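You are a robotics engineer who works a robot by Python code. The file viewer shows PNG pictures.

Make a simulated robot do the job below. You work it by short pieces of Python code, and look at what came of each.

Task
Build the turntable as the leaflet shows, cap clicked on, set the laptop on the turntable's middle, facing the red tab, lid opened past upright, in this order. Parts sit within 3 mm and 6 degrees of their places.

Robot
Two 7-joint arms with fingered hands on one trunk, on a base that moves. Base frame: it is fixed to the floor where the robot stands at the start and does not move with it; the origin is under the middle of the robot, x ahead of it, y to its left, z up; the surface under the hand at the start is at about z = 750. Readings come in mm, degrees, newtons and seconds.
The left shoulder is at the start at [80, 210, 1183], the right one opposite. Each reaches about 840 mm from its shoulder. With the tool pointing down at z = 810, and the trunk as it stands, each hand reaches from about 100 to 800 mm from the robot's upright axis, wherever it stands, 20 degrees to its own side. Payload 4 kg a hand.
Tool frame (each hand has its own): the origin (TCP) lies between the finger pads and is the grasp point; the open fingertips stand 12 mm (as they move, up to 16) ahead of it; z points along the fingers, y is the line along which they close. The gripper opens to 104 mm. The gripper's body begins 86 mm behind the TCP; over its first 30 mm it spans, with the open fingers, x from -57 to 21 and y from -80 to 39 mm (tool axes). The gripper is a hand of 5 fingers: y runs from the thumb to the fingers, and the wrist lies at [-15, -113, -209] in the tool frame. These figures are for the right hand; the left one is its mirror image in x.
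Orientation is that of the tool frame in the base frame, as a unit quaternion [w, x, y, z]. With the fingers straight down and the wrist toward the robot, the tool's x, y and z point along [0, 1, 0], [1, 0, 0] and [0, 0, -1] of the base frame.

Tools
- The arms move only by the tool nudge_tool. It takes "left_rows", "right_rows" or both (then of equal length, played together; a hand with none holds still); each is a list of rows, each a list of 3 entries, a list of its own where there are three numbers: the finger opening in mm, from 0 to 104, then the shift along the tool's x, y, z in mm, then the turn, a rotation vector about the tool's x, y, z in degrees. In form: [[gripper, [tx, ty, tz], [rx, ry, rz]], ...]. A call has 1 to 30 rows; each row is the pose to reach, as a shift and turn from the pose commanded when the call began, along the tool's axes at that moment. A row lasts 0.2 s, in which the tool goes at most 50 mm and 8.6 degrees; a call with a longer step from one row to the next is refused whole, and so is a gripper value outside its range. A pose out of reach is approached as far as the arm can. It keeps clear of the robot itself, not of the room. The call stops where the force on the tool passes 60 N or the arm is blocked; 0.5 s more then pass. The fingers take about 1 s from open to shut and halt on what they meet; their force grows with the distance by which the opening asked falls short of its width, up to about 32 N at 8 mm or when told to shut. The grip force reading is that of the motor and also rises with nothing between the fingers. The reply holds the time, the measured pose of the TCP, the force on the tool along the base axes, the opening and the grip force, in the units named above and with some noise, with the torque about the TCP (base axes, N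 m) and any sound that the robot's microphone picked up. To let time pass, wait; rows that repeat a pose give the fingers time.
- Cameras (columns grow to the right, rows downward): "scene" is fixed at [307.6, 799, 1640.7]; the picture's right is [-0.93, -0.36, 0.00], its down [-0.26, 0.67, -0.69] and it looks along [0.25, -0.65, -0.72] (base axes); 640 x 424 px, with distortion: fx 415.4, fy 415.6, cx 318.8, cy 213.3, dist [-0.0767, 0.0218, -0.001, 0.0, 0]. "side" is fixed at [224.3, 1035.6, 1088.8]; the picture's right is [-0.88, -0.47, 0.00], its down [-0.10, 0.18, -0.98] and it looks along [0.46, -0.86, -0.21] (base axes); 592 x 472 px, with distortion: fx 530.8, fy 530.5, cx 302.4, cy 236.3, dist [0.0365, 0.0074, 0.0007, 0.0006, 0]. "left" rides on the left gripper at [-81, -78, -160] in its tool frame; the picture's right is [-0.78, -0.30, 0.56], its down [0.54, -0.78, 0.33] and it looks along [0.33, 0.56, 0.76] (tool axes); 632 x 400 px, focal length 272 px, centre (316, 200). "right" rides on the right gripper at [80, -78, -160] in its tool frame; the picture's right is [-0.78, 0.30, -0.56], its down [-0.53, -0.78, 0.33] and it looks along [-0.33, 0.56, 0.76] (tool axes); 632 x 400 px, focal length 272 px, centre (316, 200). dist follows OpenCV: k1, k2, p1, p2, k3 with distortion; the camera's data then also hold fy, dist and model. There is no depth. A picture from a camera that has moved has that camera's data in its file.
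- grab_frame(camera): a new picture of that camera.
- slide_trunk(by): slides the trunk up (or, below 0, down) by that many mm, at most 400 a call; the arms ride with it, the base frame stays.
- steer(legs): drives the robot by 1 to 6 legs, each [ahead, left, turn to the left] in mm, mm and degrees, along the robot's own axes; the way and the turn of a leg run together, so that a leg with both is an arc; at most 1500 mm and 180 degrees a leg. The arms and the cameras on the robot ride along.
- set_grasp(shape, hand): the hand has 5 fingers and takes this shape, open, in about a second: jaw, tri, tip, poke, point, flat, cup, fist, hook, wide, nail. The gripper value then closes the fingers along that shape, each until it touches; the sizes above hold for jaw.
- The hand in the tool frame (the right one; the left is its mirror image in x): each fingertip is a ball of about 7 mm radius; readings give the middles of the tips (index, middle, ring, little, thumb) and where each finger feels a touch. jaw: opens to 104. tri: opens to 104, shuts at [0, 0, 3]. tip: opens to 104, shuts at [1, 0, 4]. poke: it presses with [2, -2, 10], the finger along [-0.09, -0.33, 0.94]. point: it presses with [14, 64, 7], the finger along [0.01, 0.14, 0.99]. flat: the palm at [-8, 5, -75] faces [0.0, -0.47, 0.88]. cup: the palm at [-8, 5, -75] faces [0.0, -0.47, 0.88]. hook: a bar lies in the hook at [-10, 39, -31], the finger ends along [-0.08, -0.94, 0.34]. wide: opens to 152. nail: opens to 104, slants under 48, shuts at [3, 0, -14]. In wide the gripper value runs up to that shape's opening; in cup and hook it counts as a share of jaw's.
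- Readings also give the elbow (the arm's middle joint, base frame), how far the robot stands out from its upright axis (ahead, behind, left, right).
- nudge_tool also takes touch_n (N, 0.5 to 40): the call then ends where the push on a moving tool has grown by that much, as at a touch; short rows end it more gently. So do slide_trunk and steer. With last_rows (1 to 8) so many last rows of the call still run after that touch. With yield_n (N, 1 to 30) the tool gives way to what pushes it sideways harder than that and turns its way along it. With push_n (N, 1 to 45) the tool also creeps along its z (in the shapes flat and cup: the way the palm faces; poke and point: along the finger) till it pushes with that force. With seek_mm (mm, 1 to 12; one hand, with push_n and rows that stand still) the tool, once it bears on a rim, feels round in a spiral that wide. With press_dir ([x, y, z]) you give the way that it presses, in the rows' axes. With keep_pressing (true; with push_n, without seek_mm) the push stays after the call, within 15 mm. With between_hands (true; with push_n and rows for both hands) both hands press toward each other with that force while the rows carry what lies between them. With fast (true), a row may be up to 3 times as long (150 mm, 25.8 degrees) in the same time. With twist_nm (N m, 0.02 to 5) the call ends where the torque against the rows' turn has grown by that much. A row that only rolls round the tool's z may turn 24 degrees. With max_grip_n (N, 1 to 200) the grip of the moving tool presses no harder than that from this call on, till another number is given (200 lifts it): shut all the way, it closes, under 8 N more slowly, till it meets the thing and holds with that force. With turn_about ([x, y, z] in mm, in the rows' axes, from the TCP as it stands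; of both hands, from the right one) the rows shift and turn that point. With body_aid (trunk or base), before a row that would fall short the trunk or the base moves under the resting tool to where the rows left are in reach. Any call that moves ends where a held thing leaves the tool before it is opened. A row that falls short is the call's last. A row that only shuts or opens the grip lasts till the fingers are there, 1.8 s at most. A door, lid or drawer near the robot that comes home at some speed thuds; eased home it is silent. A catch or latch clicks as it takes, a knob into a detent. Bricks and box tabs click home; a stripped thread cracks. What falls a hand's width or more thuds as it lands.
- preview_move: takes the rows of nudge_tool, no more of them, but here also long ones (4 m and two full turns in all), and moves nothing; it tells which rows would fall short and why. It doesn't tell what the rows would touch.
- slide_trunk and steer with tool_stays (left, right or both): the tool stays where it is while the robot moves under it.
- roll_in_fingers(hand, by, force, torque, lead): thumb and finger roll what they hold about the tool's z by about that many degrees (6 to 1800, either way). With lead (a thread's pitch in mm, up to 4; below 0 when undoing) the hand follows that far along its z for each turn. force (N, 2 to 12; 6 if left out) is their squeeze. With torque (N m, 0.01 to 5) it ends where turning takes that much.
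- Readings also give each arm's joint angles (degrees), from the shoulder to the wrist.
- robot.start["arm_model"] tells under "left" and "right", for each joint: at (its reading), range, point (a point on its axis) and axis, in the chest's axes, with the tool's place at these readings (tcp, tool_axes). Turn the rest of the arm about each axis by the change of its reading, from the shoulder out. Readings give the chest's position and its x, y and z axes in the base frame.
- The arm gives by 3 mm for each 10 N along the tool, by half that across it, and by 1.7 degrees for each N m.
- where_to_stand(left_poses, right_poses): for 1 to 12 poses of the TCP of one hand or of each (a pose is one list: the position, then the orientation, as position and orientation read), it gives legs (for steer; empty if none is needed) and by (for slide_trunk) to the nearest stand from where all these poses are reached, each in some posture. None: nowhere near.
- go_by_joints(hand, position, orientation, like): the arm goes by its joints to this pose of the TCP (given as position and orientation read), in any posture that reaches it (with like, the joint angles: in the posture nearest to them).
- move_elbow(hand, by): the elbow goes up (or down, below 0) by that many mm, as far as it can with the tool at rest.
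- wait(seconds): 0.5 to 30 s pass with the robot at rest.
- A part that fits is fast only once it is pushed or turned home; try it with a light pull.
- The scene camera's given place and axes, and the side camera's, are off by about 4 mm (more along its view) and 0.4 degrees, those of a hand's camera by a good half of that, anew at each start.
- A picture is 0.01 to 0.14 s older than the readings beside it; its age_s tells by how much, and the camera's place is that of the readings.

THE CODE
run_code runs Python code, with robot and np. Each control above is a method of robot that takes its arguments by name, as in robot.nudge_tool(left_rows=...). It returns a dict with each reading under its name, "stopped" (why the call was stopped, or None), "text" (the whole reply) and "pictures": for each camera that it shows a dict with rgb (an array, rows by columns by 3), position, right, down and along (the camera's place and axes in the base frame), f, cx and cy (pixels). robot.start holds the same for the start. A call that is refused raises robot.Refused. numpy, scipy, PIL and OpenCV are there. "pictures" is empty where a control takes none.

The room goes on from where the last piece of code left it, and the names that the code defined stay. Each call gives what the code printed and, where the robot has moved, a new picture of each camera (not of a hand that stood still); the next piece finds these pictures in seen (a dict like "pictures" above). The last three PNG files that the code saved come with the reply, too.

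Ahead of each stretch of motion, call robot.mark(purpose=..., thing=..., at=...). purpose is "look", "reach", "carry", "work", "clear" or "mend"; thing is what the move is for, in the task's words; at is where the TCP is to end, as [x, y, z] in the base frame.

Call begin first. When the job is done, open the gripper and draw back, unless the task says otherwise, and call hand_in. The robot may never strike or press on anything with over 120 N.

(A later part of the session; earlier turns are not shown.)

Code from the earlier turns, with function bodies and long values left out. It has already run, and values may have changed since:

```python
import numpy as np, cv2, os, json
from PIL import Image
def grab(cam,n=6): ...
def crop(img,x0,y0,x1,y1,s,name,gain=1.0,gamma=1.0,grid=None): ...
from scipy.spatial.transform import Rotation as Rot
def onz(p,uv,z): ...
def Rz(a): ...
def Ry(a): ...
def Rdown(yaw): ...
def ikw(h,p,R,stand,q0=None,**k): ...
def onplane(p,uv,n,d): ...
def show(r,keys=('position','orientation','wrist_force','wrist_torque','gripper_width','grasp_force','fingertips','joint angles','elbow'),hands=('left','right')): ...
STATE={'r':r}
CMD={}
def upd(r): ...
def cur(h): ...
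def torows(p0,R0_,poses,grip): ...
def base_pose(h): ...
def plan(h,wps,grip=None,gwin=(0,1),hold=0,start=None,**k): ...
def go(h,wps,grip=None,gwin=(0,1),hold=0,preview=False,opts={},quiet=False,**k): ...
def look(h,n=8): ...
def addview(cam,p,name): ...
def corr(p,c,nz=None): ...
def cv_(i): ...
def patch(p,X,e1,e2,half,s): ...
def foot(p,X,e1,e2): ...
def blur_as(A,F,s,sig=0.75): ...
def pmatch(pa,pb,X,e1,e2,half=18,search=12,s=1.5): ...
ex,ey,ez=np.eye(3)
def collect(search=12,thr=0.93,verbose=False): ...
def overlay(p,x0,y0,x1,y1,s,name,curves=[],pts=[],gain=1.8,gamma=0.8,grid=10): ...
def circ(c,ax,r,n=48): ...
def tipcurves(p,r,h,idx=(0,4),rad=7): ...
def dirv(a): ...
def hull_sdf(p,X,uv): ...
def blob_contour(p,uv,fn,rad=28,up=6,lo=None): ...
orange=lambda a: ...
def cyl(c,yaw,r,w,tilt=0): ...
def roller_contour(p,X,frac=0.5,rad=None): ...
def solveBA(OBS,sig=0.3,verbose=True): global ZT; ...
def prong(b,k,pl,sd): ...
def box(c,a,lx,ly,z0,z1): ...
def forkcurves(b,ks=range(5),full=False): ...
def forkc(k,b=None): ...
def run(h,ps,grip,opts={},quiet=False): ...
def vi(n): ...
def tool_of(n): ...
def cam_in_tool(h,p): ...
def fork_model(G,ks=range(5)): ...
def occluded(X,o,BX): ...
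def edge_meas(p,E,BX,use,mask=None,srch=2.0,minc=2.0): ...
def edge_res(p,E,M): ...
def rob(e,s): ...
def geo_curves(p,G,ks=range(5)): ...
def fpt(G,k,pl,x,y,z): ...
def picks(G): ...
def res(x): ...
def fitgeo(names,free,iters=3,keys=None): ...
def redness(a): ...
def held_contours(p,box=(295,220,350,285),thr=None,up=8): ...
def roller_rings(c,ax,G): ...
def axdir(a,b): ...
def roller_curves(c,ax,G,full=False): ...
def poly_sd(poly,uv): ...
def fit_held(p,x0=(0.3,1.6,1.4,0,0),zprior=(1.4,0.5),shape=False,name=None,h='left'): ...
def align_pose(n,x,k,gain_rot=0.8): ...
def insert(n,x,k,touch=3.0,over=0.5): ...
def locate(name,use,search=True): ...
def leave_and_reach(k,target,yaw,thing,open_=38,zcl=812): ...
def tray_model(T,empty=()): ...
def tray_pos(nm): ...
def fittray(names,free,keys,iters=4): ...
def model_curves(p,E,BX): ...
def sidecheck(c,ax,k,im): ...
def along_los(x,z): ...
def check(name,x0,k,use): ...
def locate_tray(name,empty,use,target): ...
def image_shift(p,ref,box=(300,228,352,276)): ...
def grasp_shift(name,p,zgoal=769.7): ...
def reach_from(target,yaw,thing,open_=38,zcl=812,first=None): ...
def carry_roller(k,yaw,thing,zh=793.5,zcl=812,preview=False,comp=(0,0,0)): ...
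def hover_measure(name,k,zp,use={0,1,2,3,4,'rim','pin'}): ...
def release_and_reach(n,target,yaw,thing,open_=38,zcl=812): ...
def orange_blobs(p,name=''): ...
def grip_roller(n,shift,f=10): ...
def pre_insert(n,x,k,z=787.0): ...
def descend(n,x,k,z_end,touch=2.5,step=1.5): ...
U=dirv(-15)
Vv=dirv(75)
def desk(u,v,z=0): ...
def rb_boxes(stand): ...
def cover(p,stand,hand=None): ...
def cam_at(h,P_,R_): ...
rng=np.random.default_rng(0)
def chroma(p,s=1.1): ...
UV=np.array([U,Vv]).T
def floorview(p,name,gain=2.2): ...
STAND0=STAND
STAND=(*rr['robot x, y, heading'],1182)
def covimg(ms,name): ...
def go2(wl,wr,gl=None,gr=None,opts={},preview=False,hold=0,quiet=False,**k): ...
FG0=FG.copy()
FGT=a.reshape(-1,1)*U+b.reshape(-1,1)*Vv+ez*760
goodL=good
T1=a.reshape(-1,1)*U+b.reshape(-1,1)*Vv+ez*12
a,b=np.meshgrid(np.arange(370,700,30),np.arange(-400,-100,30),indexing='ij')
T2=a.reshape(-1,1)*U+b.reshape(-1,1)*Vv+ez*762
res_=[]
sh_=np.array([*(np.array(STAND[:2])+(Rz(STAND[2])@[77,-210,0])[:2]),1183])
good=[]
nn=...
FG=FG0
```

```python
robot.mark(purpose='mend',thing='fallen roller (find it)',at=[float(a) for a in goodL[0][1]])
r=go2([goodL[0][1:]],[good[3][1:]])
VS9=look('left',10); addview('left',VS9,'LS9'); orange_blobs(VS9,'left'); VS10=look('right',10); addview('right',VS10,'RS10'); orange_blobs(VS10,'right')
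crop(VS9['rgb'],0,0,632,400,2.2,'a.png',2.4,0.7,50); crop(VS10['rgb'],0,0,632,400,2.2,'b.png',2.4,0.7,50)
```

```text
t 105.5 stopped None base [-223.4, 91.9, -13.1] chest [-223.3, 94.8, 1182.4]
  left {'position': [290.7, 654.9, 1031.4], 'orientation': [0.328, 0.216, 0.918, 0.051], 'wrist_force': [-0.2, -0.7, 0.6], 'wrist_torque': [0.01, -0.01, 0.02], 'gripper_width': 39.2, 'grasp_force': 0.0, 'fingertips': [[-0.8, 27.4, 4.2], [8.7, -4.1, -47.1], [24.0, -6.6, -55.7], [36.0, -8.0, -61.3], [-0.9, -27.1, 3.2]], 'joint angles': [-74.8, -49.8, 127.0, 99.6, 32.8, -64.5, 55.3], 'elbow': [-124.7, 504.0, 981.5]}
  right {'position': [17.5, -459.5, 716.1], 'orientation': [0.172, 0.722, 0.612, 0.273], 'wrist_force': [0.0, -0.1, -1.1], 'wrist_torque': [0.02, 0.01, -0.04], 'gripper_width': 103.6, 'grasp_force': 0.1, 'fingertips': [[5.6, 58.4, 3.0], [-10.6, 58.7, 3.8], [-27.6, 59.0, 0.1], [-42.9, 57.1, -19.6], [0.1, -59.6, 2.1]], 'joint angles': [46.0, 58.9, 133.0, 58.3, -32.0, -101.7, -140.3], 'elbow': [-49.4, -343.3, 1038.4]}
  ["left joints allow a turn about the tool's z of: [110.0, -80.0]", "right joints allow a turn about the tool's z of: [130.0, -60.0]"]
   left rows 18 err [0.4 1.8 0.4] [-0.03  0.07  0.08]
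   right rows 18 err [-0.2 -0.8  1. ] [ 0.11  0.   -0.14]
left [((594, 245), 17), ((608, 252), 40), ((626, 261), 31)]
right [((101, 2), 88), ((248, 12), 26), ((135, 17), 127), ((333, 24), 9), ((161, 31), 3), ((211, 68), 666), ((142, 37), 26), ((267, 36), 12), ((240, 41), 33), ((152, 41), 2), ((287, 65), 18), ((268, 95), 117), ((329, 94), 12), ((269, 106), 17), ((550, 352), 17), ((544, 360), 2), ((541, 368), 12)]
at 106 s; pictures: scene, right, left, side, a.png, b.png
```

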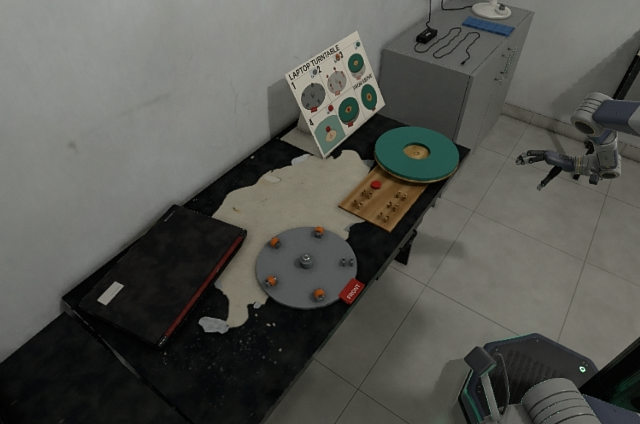

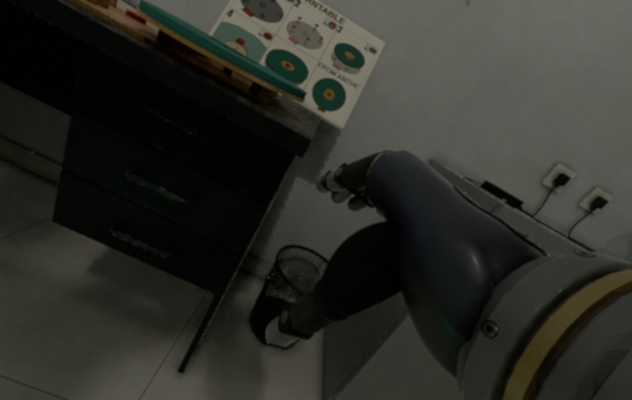

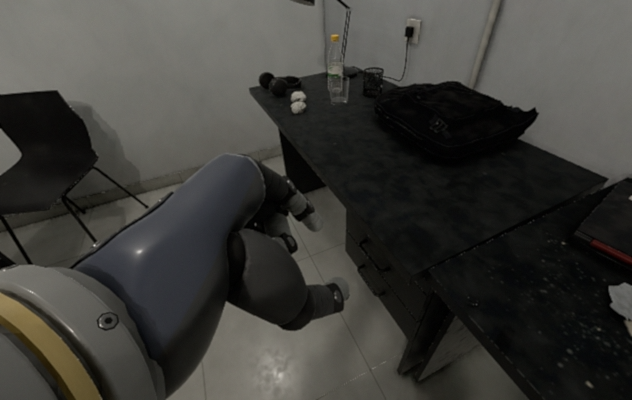

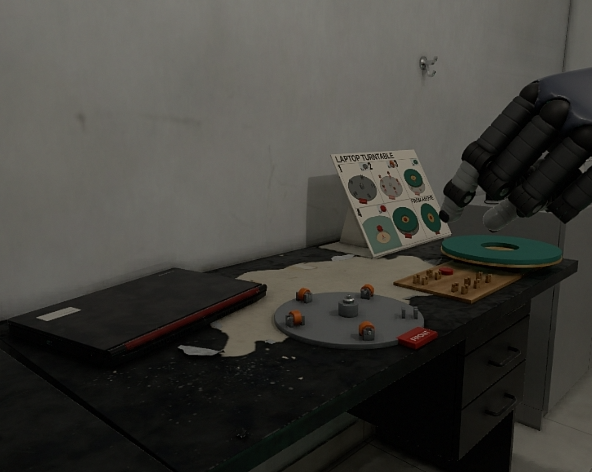

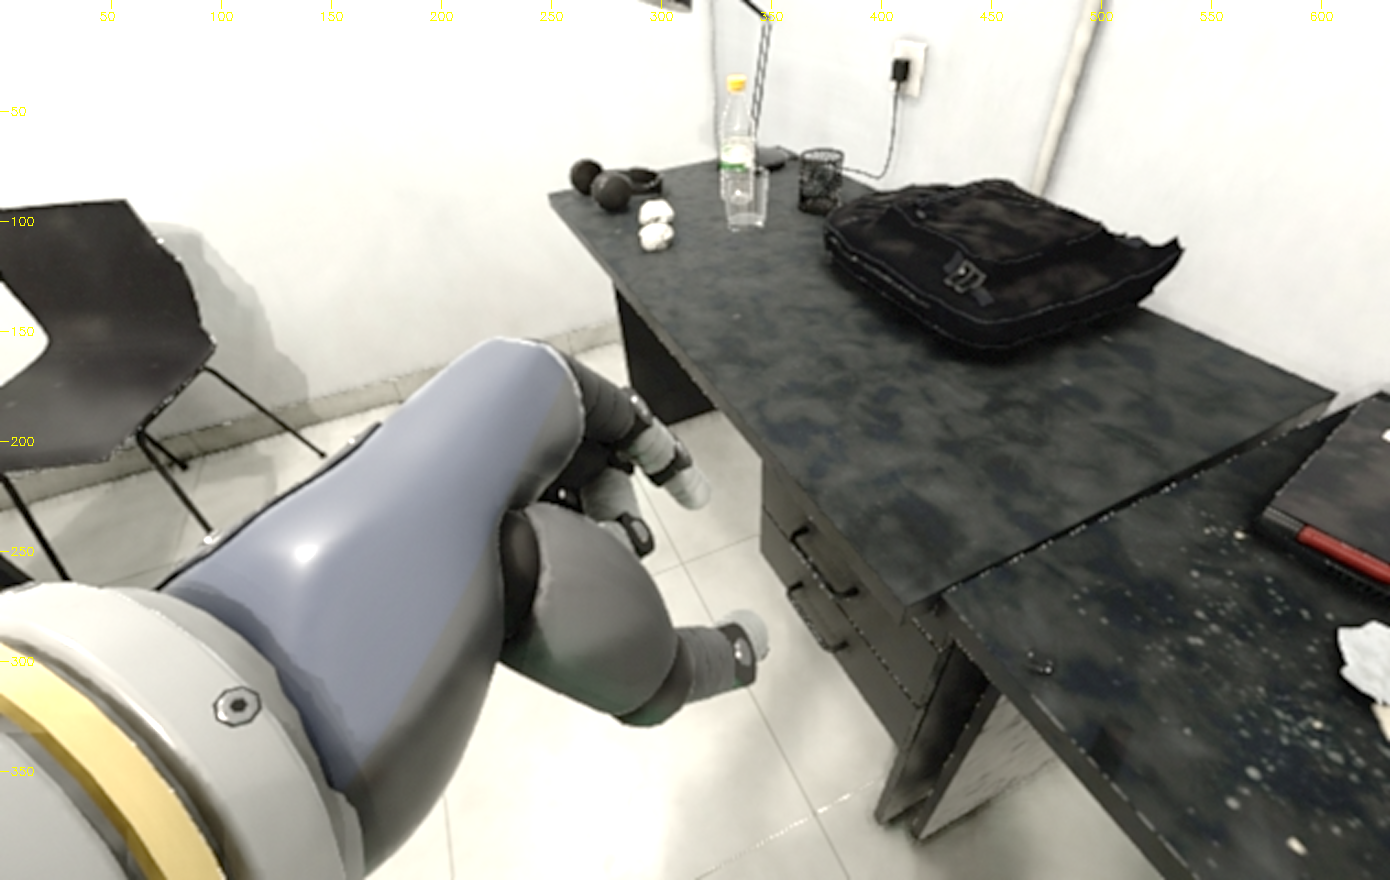

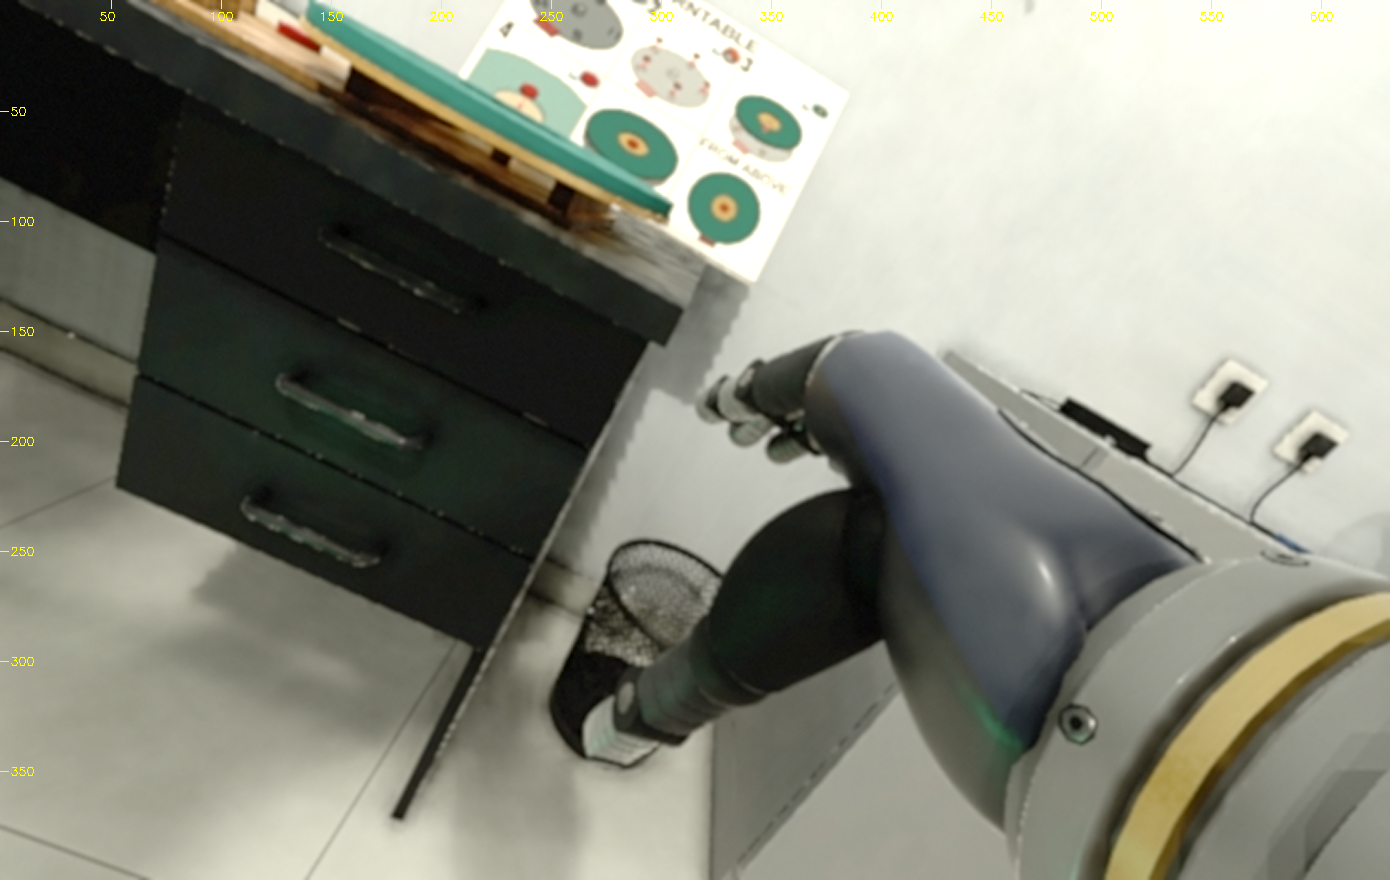

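```python
p=grab('right',24)
crop(p['rgb'],120,0,330,130,6.5,'a.png',3.2,0.7,10)
v=cv_('RS10')
print(onz(v,[(277,101),(262,103),(290,95)],753)@UV)
crop(p['rgb'],230,230,340,360,7,'b.png',3.2,0.7,10)
```

```text
[[ 523.24 -316.31]
 [ 395.31 -317.02]
 [ 857.93 -293.4 ]]
at 106 s; pictures: a.png, b.png
```

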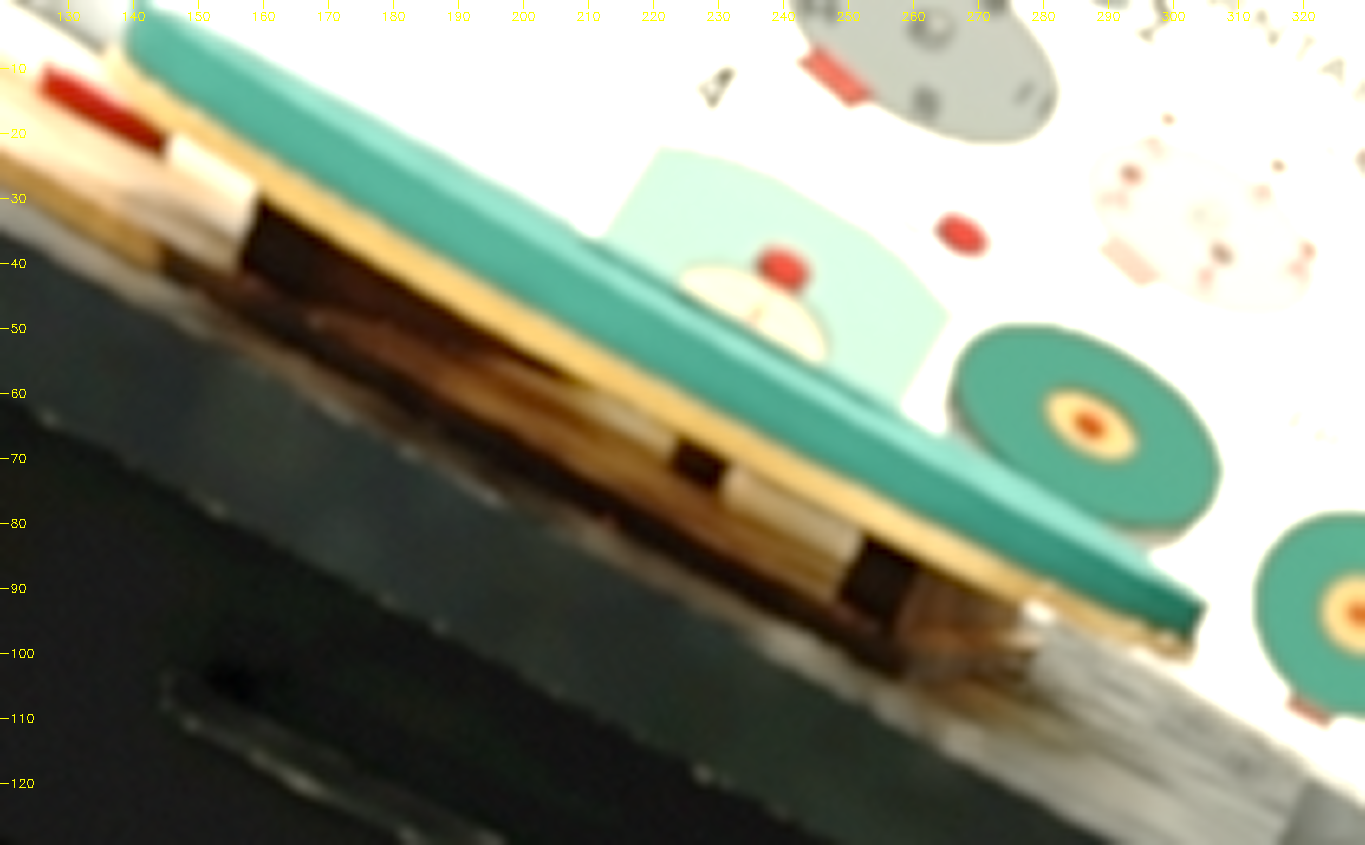

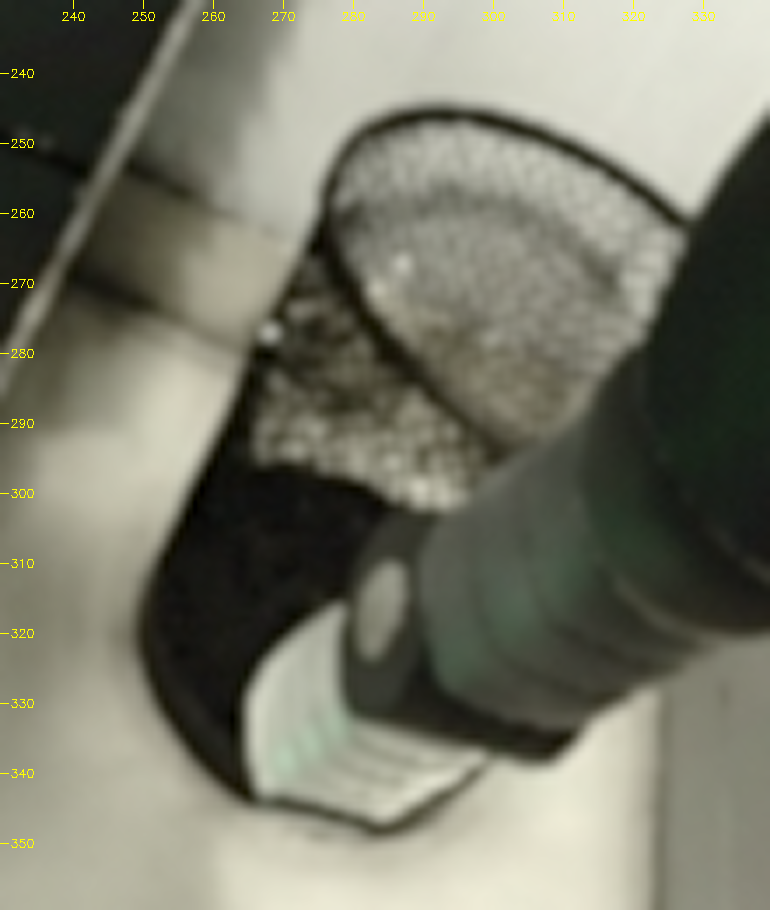

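```python
v=cv_('RS8'); print('rack legs',onz(v,[(193,51),(127,93),(230,371)],0)@UV,'rear wall',onz(v,[(151,167),(197,268)],0)@UV)
v=cv_('LS5'); 
for z in (200,300,400): print('shelf',z,onz(v,[(583,140),(330,398)],z)@UV)
v=cv_('LS7'); print('left cab',onplane(v,[(368,74),(474,112)],U,430)@np.array([U,Vv,ez]).T,'panels',onz(v,[(450,174),(467,173),(267,81),(319,42)],0)@UV)
bx=lambda u0,u1,v0,v1,z0,z1:(np.zeros(3),U,Vv,np.array([u0,v0,z0]),np.array([u1,v1,z1]))
DB=[bx(347,950,-405,790,715,747),bx(330,950,800,2020,715,745),bx(470,950,-385,-60,305,715),bx(475,950,-400,-380,0,715),bx(470,950,770,790,0,715),bx(428,950,810,830,0,715),bx(400,950,1970,1990,0,715),
    bx(430,950,830,1230,290,715),bx(530,960,-1950,-825,0,750),bx(-1330,-900,60,1520,280,300),bx(690,880,-710,-520,0,120),bx(900,950,-380,770,400,715)]
uu,vv_=np.meshgrid(np.arange(-1330,950,25),np.arange(-1980,2540,25),indexing='ij'); FG=uu.reshape(-1,1)*U+vv_.reshape(-1,1)*Vv+ez*12
def allseen():
    m=cover(cv_('S0'),STAND)|cover(cv_('D0'),STAND)
    for n in ['L17','L18','LS1','LS2']: m|=cover(cv_(n),STAND0,'left')
    m|=cover(cv_('RS3'),STAND0,'right')
    for n in ['LS5','LS6','LS7','LS9']: m|=cover(cv_(n),STAND,'left')
    for n in ['RS4','RS8','RS10']: m|=cover(cv_(n),STAND,'right')
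    return m
def covimg(ms,name):
    im=np.zeros(uu.shape+(3,),np.uint8)
    for m,c in ms: im[m.reshape(uu.shape)]=c
    im[(np.abs(uu-345)<13)]=(255,255,0); su,sv=np.array(STAND[:2])@UV[:2]; im[(np.abs(uu-su)<245)&(np.abs(vv_-sv)<245),2]=255
    im[(np.abs(vv_%1000-500)>487)&(uu%50==20)]=(255,0,0)
    Image.fromarray(cv2.resize(im[::-1,::-1],None,fx=7,fy=7,interpolation=cv2.INTER_NEAREST)).save(name)
seenm=allseen(); covimg([(seenm,(120,120,120))],'a.png')
```

```text
rack legs [[ -923.68    47.88]
 [-1448.66    57.26]
 [-1421.95 -1588.51]] rear wall [[-1470.69  -326.78]
 [-1388.7   -920.35]]
shelf 200 [[-1037.99     9.73]
 [-1028.96  1329.1 ]]
shelf 300 [[-921.03   78.26]
 [-913.22 1219.66]]
shelf 400 [[-804.06  146.8 ]
 [-797.47 1110.21]]
left cab [[ 430.   1216.14  296.17]
 [ 430.    812.79  311.25]] panels [[ 433.98  812.93]
 [ 475.6   767.06]
 [ 409.07 1974.53]
 [ 864.29 1984.43]]
at 106 s; pictures: a.png
```

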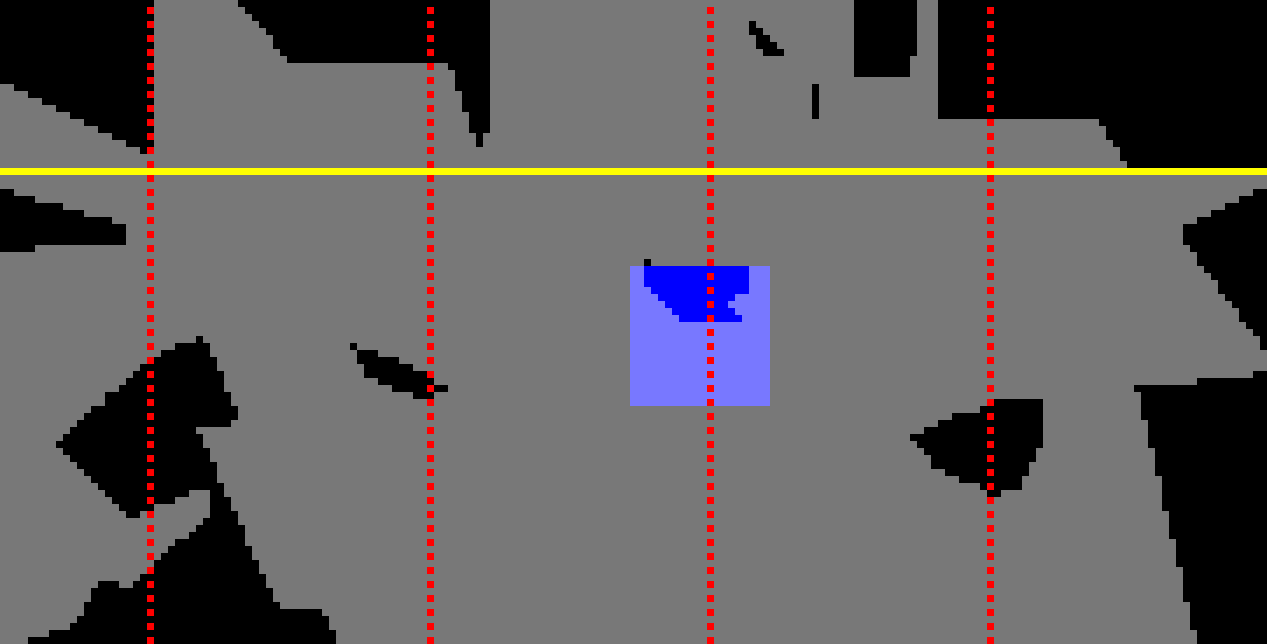

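```python
STAND1=STAND
robot.mark(purpose='mend',thing='fallen roller (find it)',at=[393,1093,1031])
r=upd(robot.steer(legs=[[0,450,0]])); CMD.clear(); show(r,keys=('position',))
STAND=(*r['robot x, y, heading'],r['chest position'][2])
VS11=look('left',8); addview('left',VS11,'LS11'); orange_blobs(VS11,'left'); VS12=look('right',8); addview('right',VS12,'RS12'); orange_blobs(VS12,'right'); Gs={c:grab(c,8) for c in ['scene']}
crop(VS11['rgb'],0,0,632,400,2.2,'a.png',2.4,0.7,50); crop(VS12['rgb'],0,0,632,400,2.2,'b.png',2.4,0.7,50)
crop(Gs['scene']['rgb'],240,140,640,424,3.2,'c.png',1.7,0.8,20)
```

```text
t 108.7 stopped None base [-117.4, 532.1, -14.5] chest [-117.0, 533.5, 1184.7]
  left {'position': [410.5, 1085.2, 1030.8]}
  right {'position': [115.2, -24.5, 715.4]}
left []
right [((107, 2), 74), ((130, 4), 103), ((114, 24), 498), ((153, 14), 42), ((192, 35), 10), ((204, 43), 50), ((234, 64), 74), ((384, 94), 14), ((453, 100), 2), ((296, 113), 13), ((401, 115), 5), ((379, 122), 20), ((349, 138), 90), ((418, 141), 8), ((453, 166), 8), ((545, 361), 13)]
at 109 s; pictures: scene, right, left, side, a.png, b.png, c.png
```

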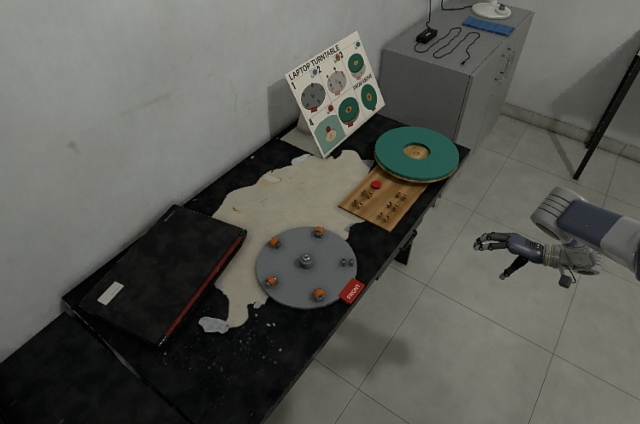

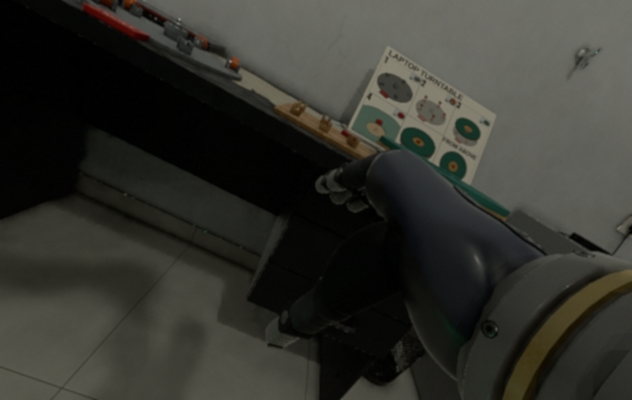

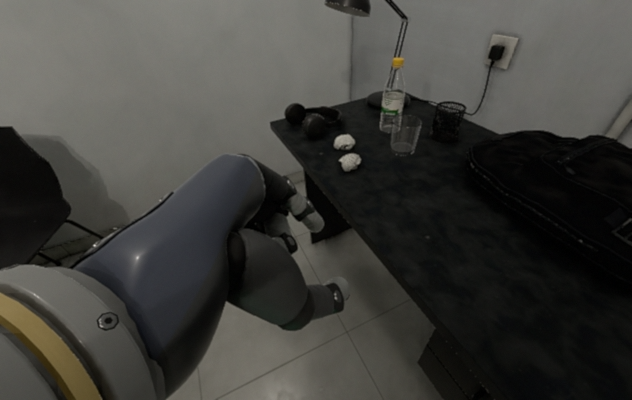

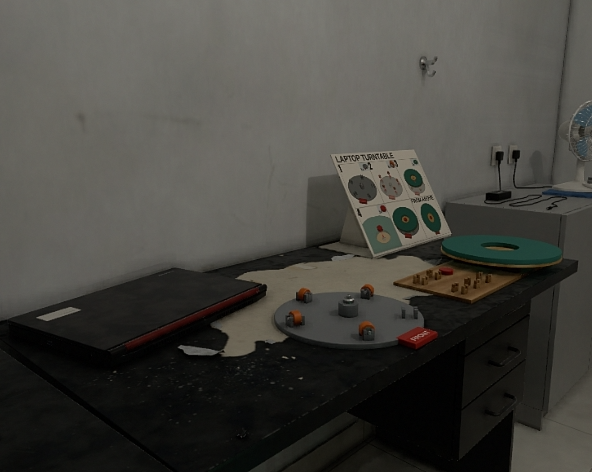

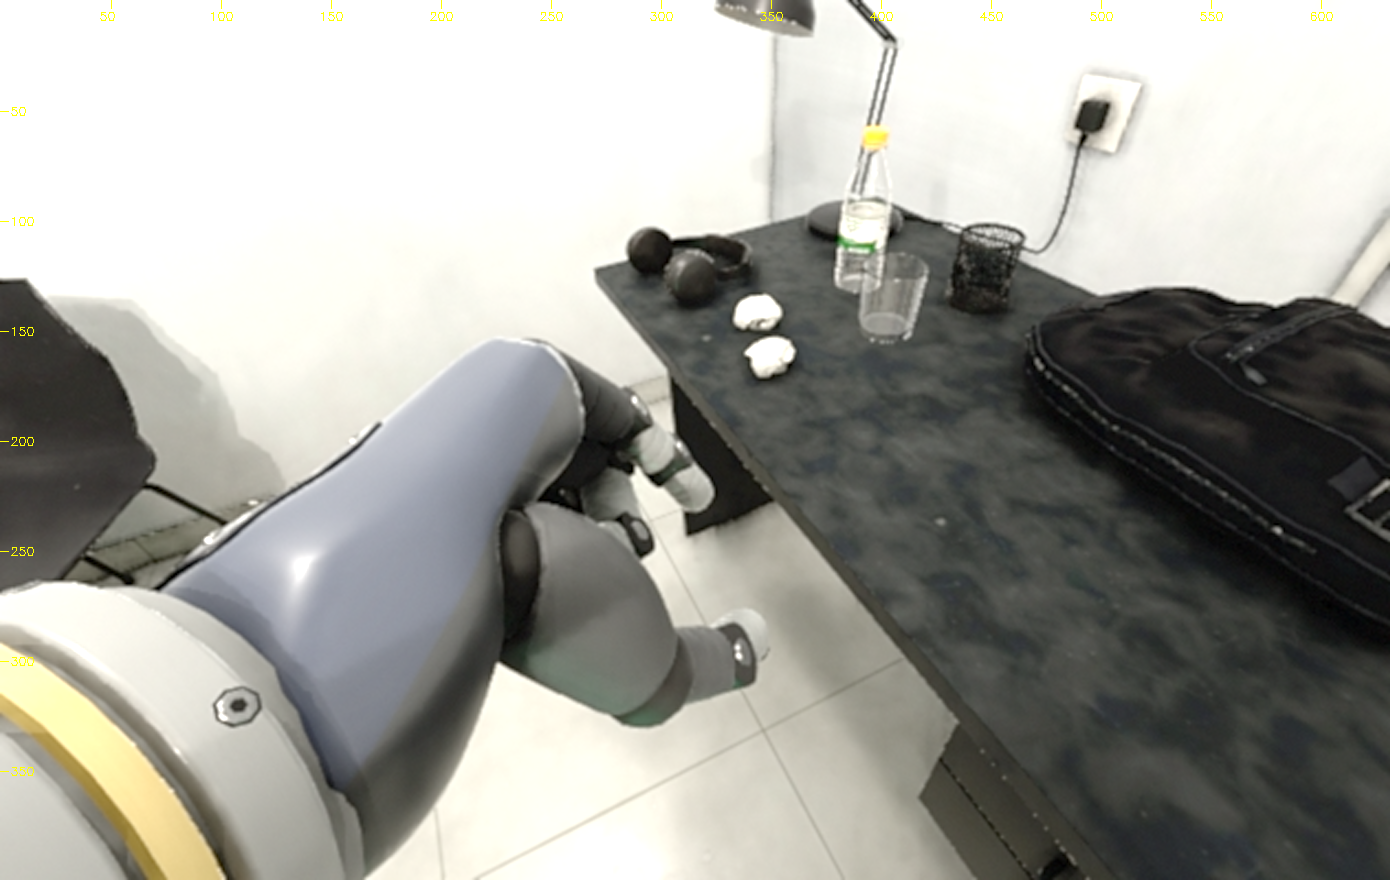

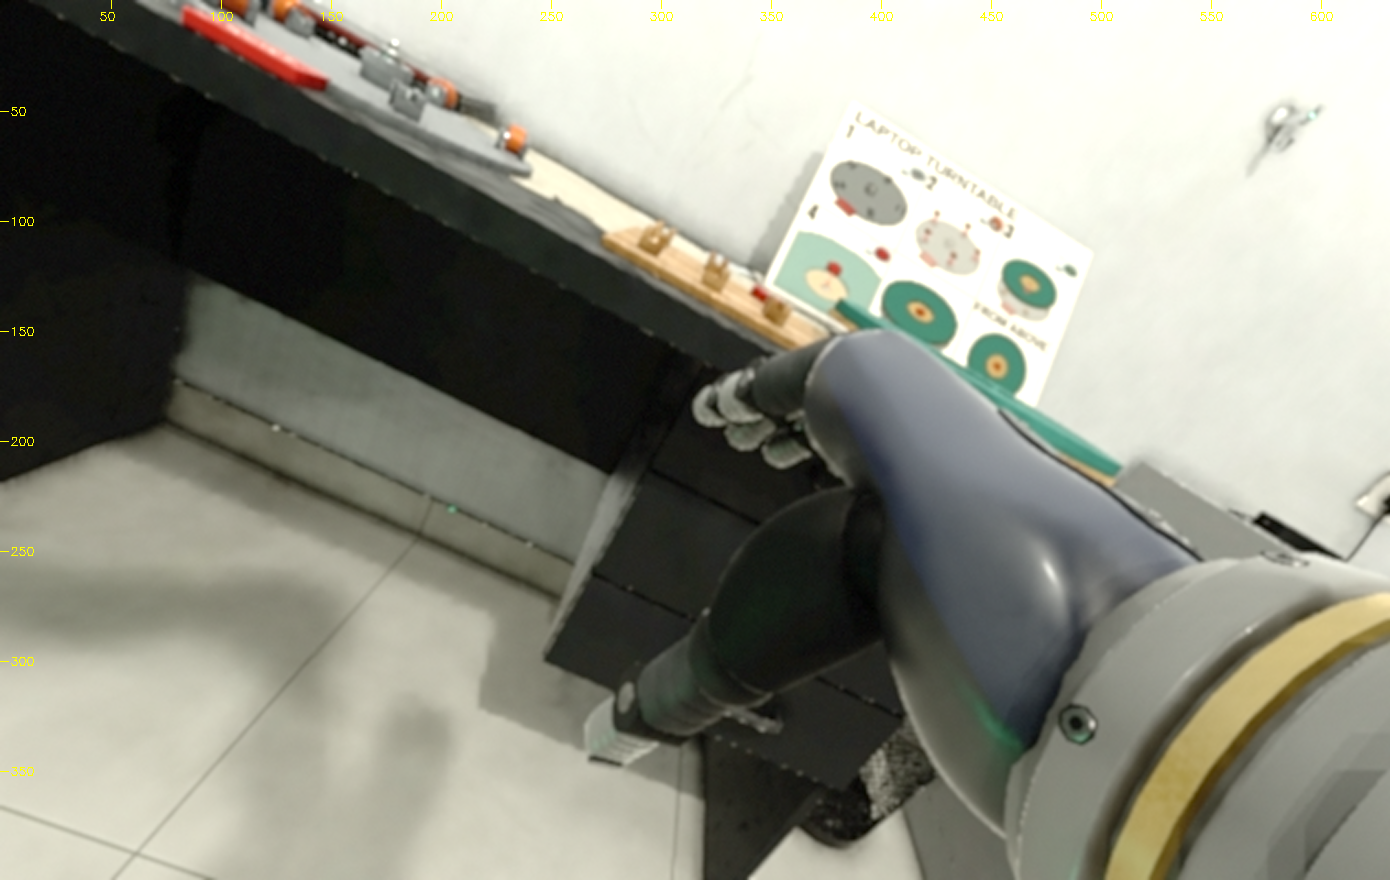

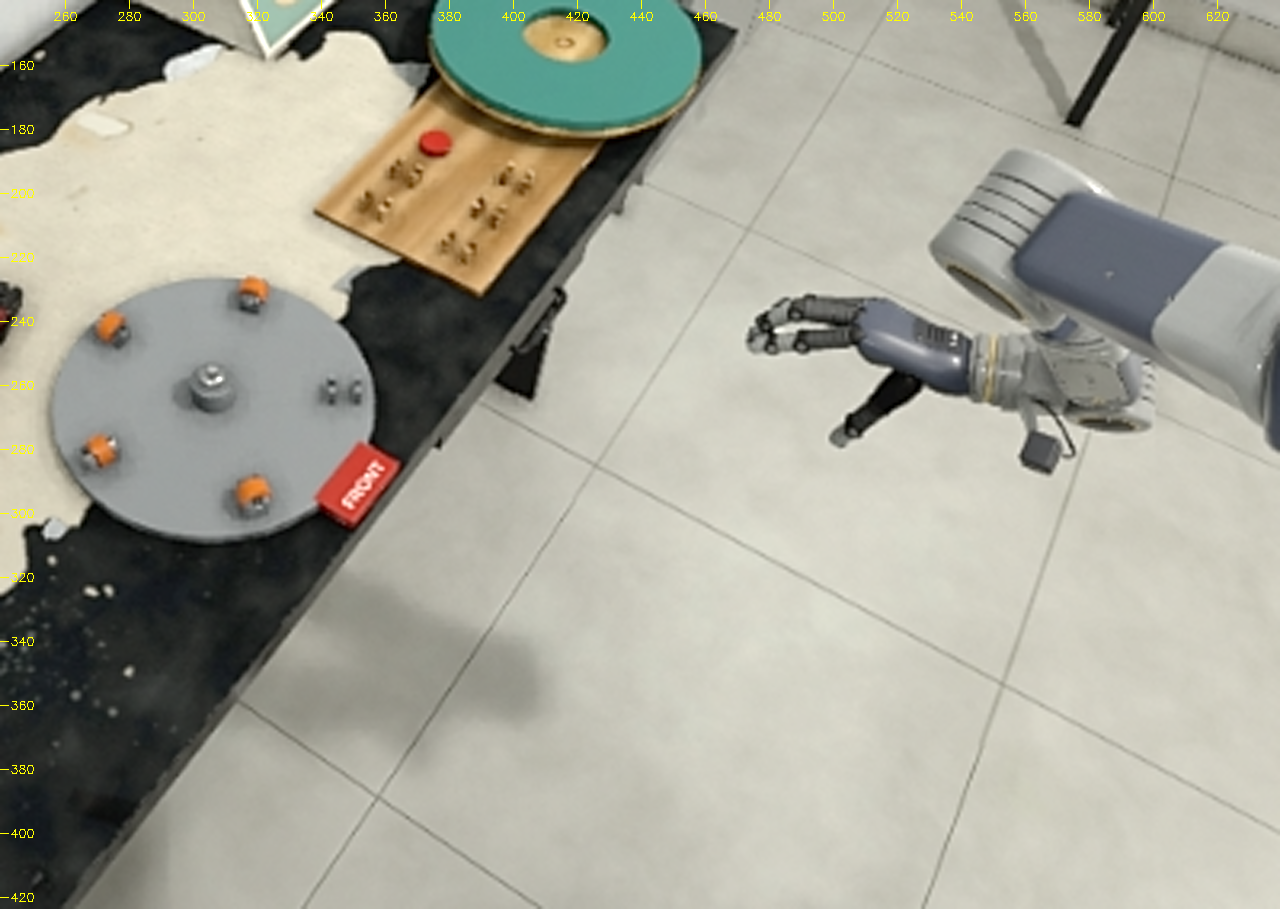

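```python
STAND2=STAND
uu,vv_=np.meshgrid(np.arange(-1450,950,30),np.arange(-1980,2540,30),indexing='ij'); FG=uu.reshape(-1,1)*U+vv_.reshape(-1,1)*Vv+ez*12
DB[9]=bx(-1450,-915,60,1520,280,300)
SEENL=[('S0',STAND2,None),('D0',STAND2,None)]+[(n,STAND0,'left') for n in ['L17','L18','LS1','LS2']]+[('RS3',STAND0,'right')]+[(n,STAND1,'left') for n in ['LS5','LS6','LS7','LS9']]+[(n,STAND1,'right') for n in ['RS4','RS8','RS10']]+[('LS11',STAND2,'left'),('RS12',STAND2,'right')]
def allseen():
    m=np.zeros(len(FG),bool)
    for n,s,h in SEENL: m|=cover(cv_(n),s,h)
    return m
def covimg(ms,name):
    im=np.zeros(uu.shape+(3,),np.uint8)
    for m,c in ms: im[m.reshape(uu.shape)]=c
    im[(np.abs(uu-345)<15)]=(255,255,0); su,sv=np.array(STAND[:2])@UV[:2]; im[(np.abs(uu-su)<245)&(np.abs(vv_-sv)<245),2]=255
    im[(np.abs(vv_%1000-500)>484)]//=2
    Image.fromarray(cv2.resize(im[::-1,::-1],None,fx=8,fy=8,interpolation=cv2.INTER_NEAREST)).save(name)
seenm=allseen()
solid=((uu.ravel()>530)&(vv_.ravel()<-825))
w=np.exp(-0.5*(np.linalg.norm(FG[:,:2]-[400,200],axis=1)/1700)**2)*~seenm*~solid
DZ=-450; STL=(*STAND[:3],STAND[3]+DZ); best={}
idx=np.where(w>0)[0]; FGall=FG; FG=FGall[idx]
for h,wm in (('left',(w*(vv_.ravel()>700)*(uu.ravel()>0))[idx]),('right',(w*(uu.ravel()<0))[idx])):
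    p0,R0_=base_pose(h); res_=[]; sh_=np.array([*(np.array(STAND[:2])+(Rz(STAND[2])@[77,210 if h=='left' else -210,0])[:2]),1183])
    while len(res_)<2500:
        P_=p0+rng.normal(0,1,3)*[130,110,130]+([-80,0,-130] if h=='left' else [-150,0,0]); R_=Rot.from_rotvec(rng.normal(0,30 if h=='left' else 55,3),degrees=True).as_matrix()@R0_
        if P_@U>220 or P_[2]+DZ<150 or np.linalg.norm(P_+R_@[0,-113,-209]-sh_)>570: continue
        res_.append(((cover(cam_at(h,P_+[0,0,DZ],R_),STL,h)*wm).sum(),P_,R_))
    res_.sort(key=lambda a:-a[0]); print(h,wm.sum()); good=[]; nn=0
    for sc,P_,R_ in res_[:300]:
        q,e,mg,pts=ikw(h,P_,R_,STAND,STATE['r'][h+'_joint angles'],iters=50)
        if e<1 and mg.min()>6:
            rows,ps,_=plan(h,[(P_,R_)]); nn+=1
            if len(rows)>30: continue
            t=robot.preview_move(**{h+'_rows':rows})['text'].split('\n')[0]
            if 'every' in t: good.append((sc,P_,R_)); print(round(sc),P_.round(),Rot.from_matrix(R_@R0_.T).as_rotvec(degrees=True).round(),R_[:,2],q.round(),pts[3].round(),len(rows))
        if len(good)>=5 or nn>30: break
    best[h]=good
FG=FGall
covimg([(seenm,(120,120,120))]+[(cover(cam_at(h,best[h][0][1]+[0,0,DZ],best[h][0][2]),STL,h)&~seenm,(0,200,0)) for h in best],'a.png')
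```

```text
left 338.9400850559079
205 [  77. 1139.  969.] [-26. -13.  -9.] [ 0.72 -0.48 -0.5 ] [-24. -56. 117.  70. 109. -80.   0.] [-191.  855. 1009.] 10
196 [ 141. 1226.  823.] [-26. -15.   4.] [ 0.81 -0.32 -0.5 ] [-43. -51. 113.  44. 113. -58. -14.] [-127.  897.  988.] 11
193 [   3. 1095. 1032.] [-59. -21.  44.] [ 0.93 -0.05 -0.37] [ -2. -58. 119. 101.  91. -87.  78.] [-235.  771. 1019.] 12
185 [  49. 1068.  755.] [ -9. -40.  -5.] [ 0.96 -0.21 -0.18] [-19. -30. 112.  31. 132. -88. -61.] [-121.  781.  922.] 14
185 [  97. 1103.  939.] [-32. -17.  -1.] [ 0.81 -0.43 -0.41] [-14. -47. 109.  83. 104. -73.  11.] [-187.  802.  974.] 10
right 662.0168747986525
238 [  77.  -79. 1049.] [-67. 137.  69.] [-0.33 -0.91  0.24] [ -29.   52.   74.   95. -111.  -65. -144.] [127. 387. 998.] 26
232 [-75. -14. 937.] [  35.  -17. -104.] [ 0.36 -0.52 -0.78] [-11.  68. 129. 139.  10. -57. -32.] [ 189.  308. 1087.] 18
232 [-153. -141. 1003.] [-42. 105.  30.] [-0.74 -0.61 -0.27] [  24.   51.   54.  102.  -60.  -88. -152.] [ 91. 180. 988.] 18
231 [-202.   18.  979.] [-17.  78. -75.] [-0.79 -0.06 -0.61] [ -9.  69. 102. 137. -51. -41. -88.] [ 187.  304. 1084.] 17
230 [-223. -113.  869.] [  34.  -23. -147.] [-0.07 -0.5  -0.86] [ 31.  91. 129. 105.  16.  -9. -65.] [ 125.  106. 1204.] 24
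at 109 s; pictures: scene, side, a.png
```

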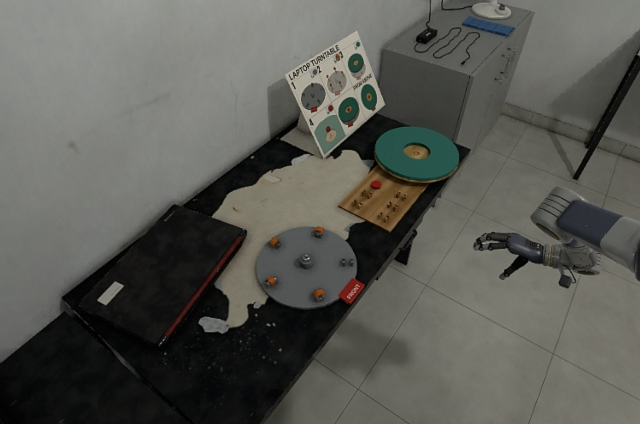

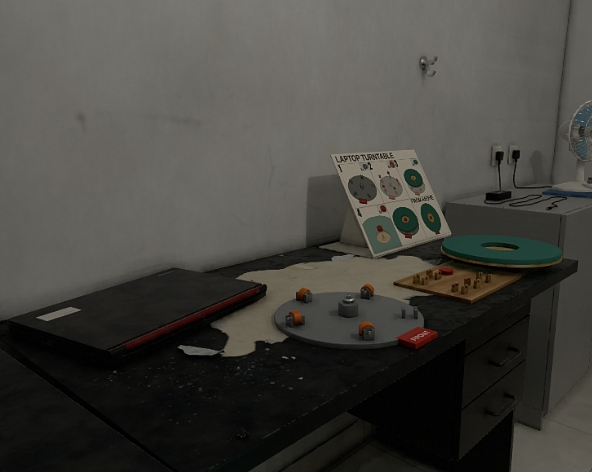

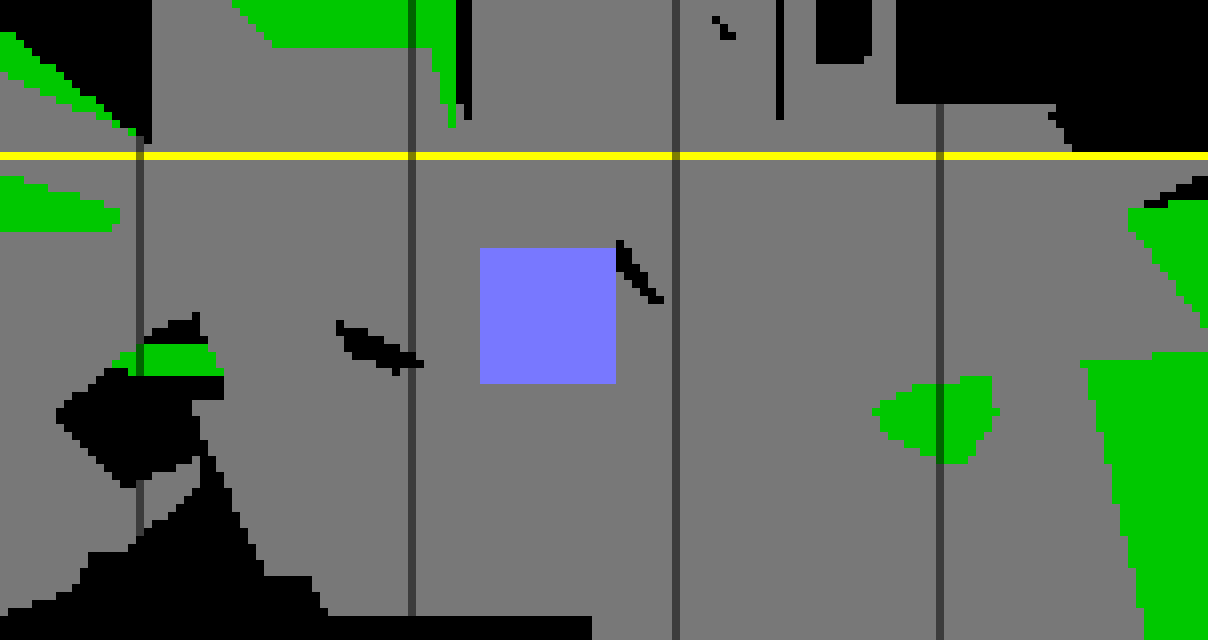

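```python
robot.mark(purpose='mend',thing='fallen roller (find it)',at=[77,1139,519])
r=go2([best['left'][0][1:]],[best['right'][2][1:]],quiet=True); print(r['stopped'])
VS13=look('right',8); addview('right',VS13,'RS13'); orange_blobs(VS13,'right high'); SEENL.append(('RS13',STAND,'right'))
crop(VS13['rgb'],0,0,632,400,2.2,'c.png',2.2,0.7,50)
r=upd(robot.slide_trunk(by=-400)); CMD.clear(); show(r,keys=('position','elbow'))
STAND=(*r['robot x, y, heading'],r['chest position'][2])
VS14=look('left',10); addview('left',VS14,'LS14'); orange_blobs(VS14,'left'); VS15=look('right',10); addview('right',VS15,'RS15'); orange_blobs(VS15,'right')
SEENL+=[('LS14',STAND,'left'),('RS15',STAND,'right')]
crop(VS14['rgb'],0,0,632,400,2.2,'a.png',2.4,0.7,50); crop(VS15['rgb'],0,0,632,400,2.2,'b.png',2.2,0.7,50)
```

```text
None
right high [((22, 159), 3884), ((626, 136), 4), ((621, 143), 3), ((617, 148), 6), ((613, 154), 4), ((610, 160), 5), ((67, 168), 2), ((66, 173), 14), ((42, 259), 10784), ((58, 186), 2), ((222, 375), 11), ((164, 382), 9), ((188, 383), 42), ((108, 386), 14)]
t 118.2 stopped None base [-117.3, 532.1, -14.5] chest [-117.6, 533.2, 783.0]
  left {'position': [78.4, 1137.4, 569.2], 'elbow': [-160.1, 857.7, 581.2]}
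  right {'position': [-155.7, -139.7, 604.5], 'elbow': [139.5, 182.4, 638.3]}
left []
right [((0, 217), 5), ((7, 225), 11), ((11, 229), 16), ((25, 294), 5565), ((4, 239), 57)]
at 118 s; pictures: scene, right, left, side, c.png, a.png, b.png
```

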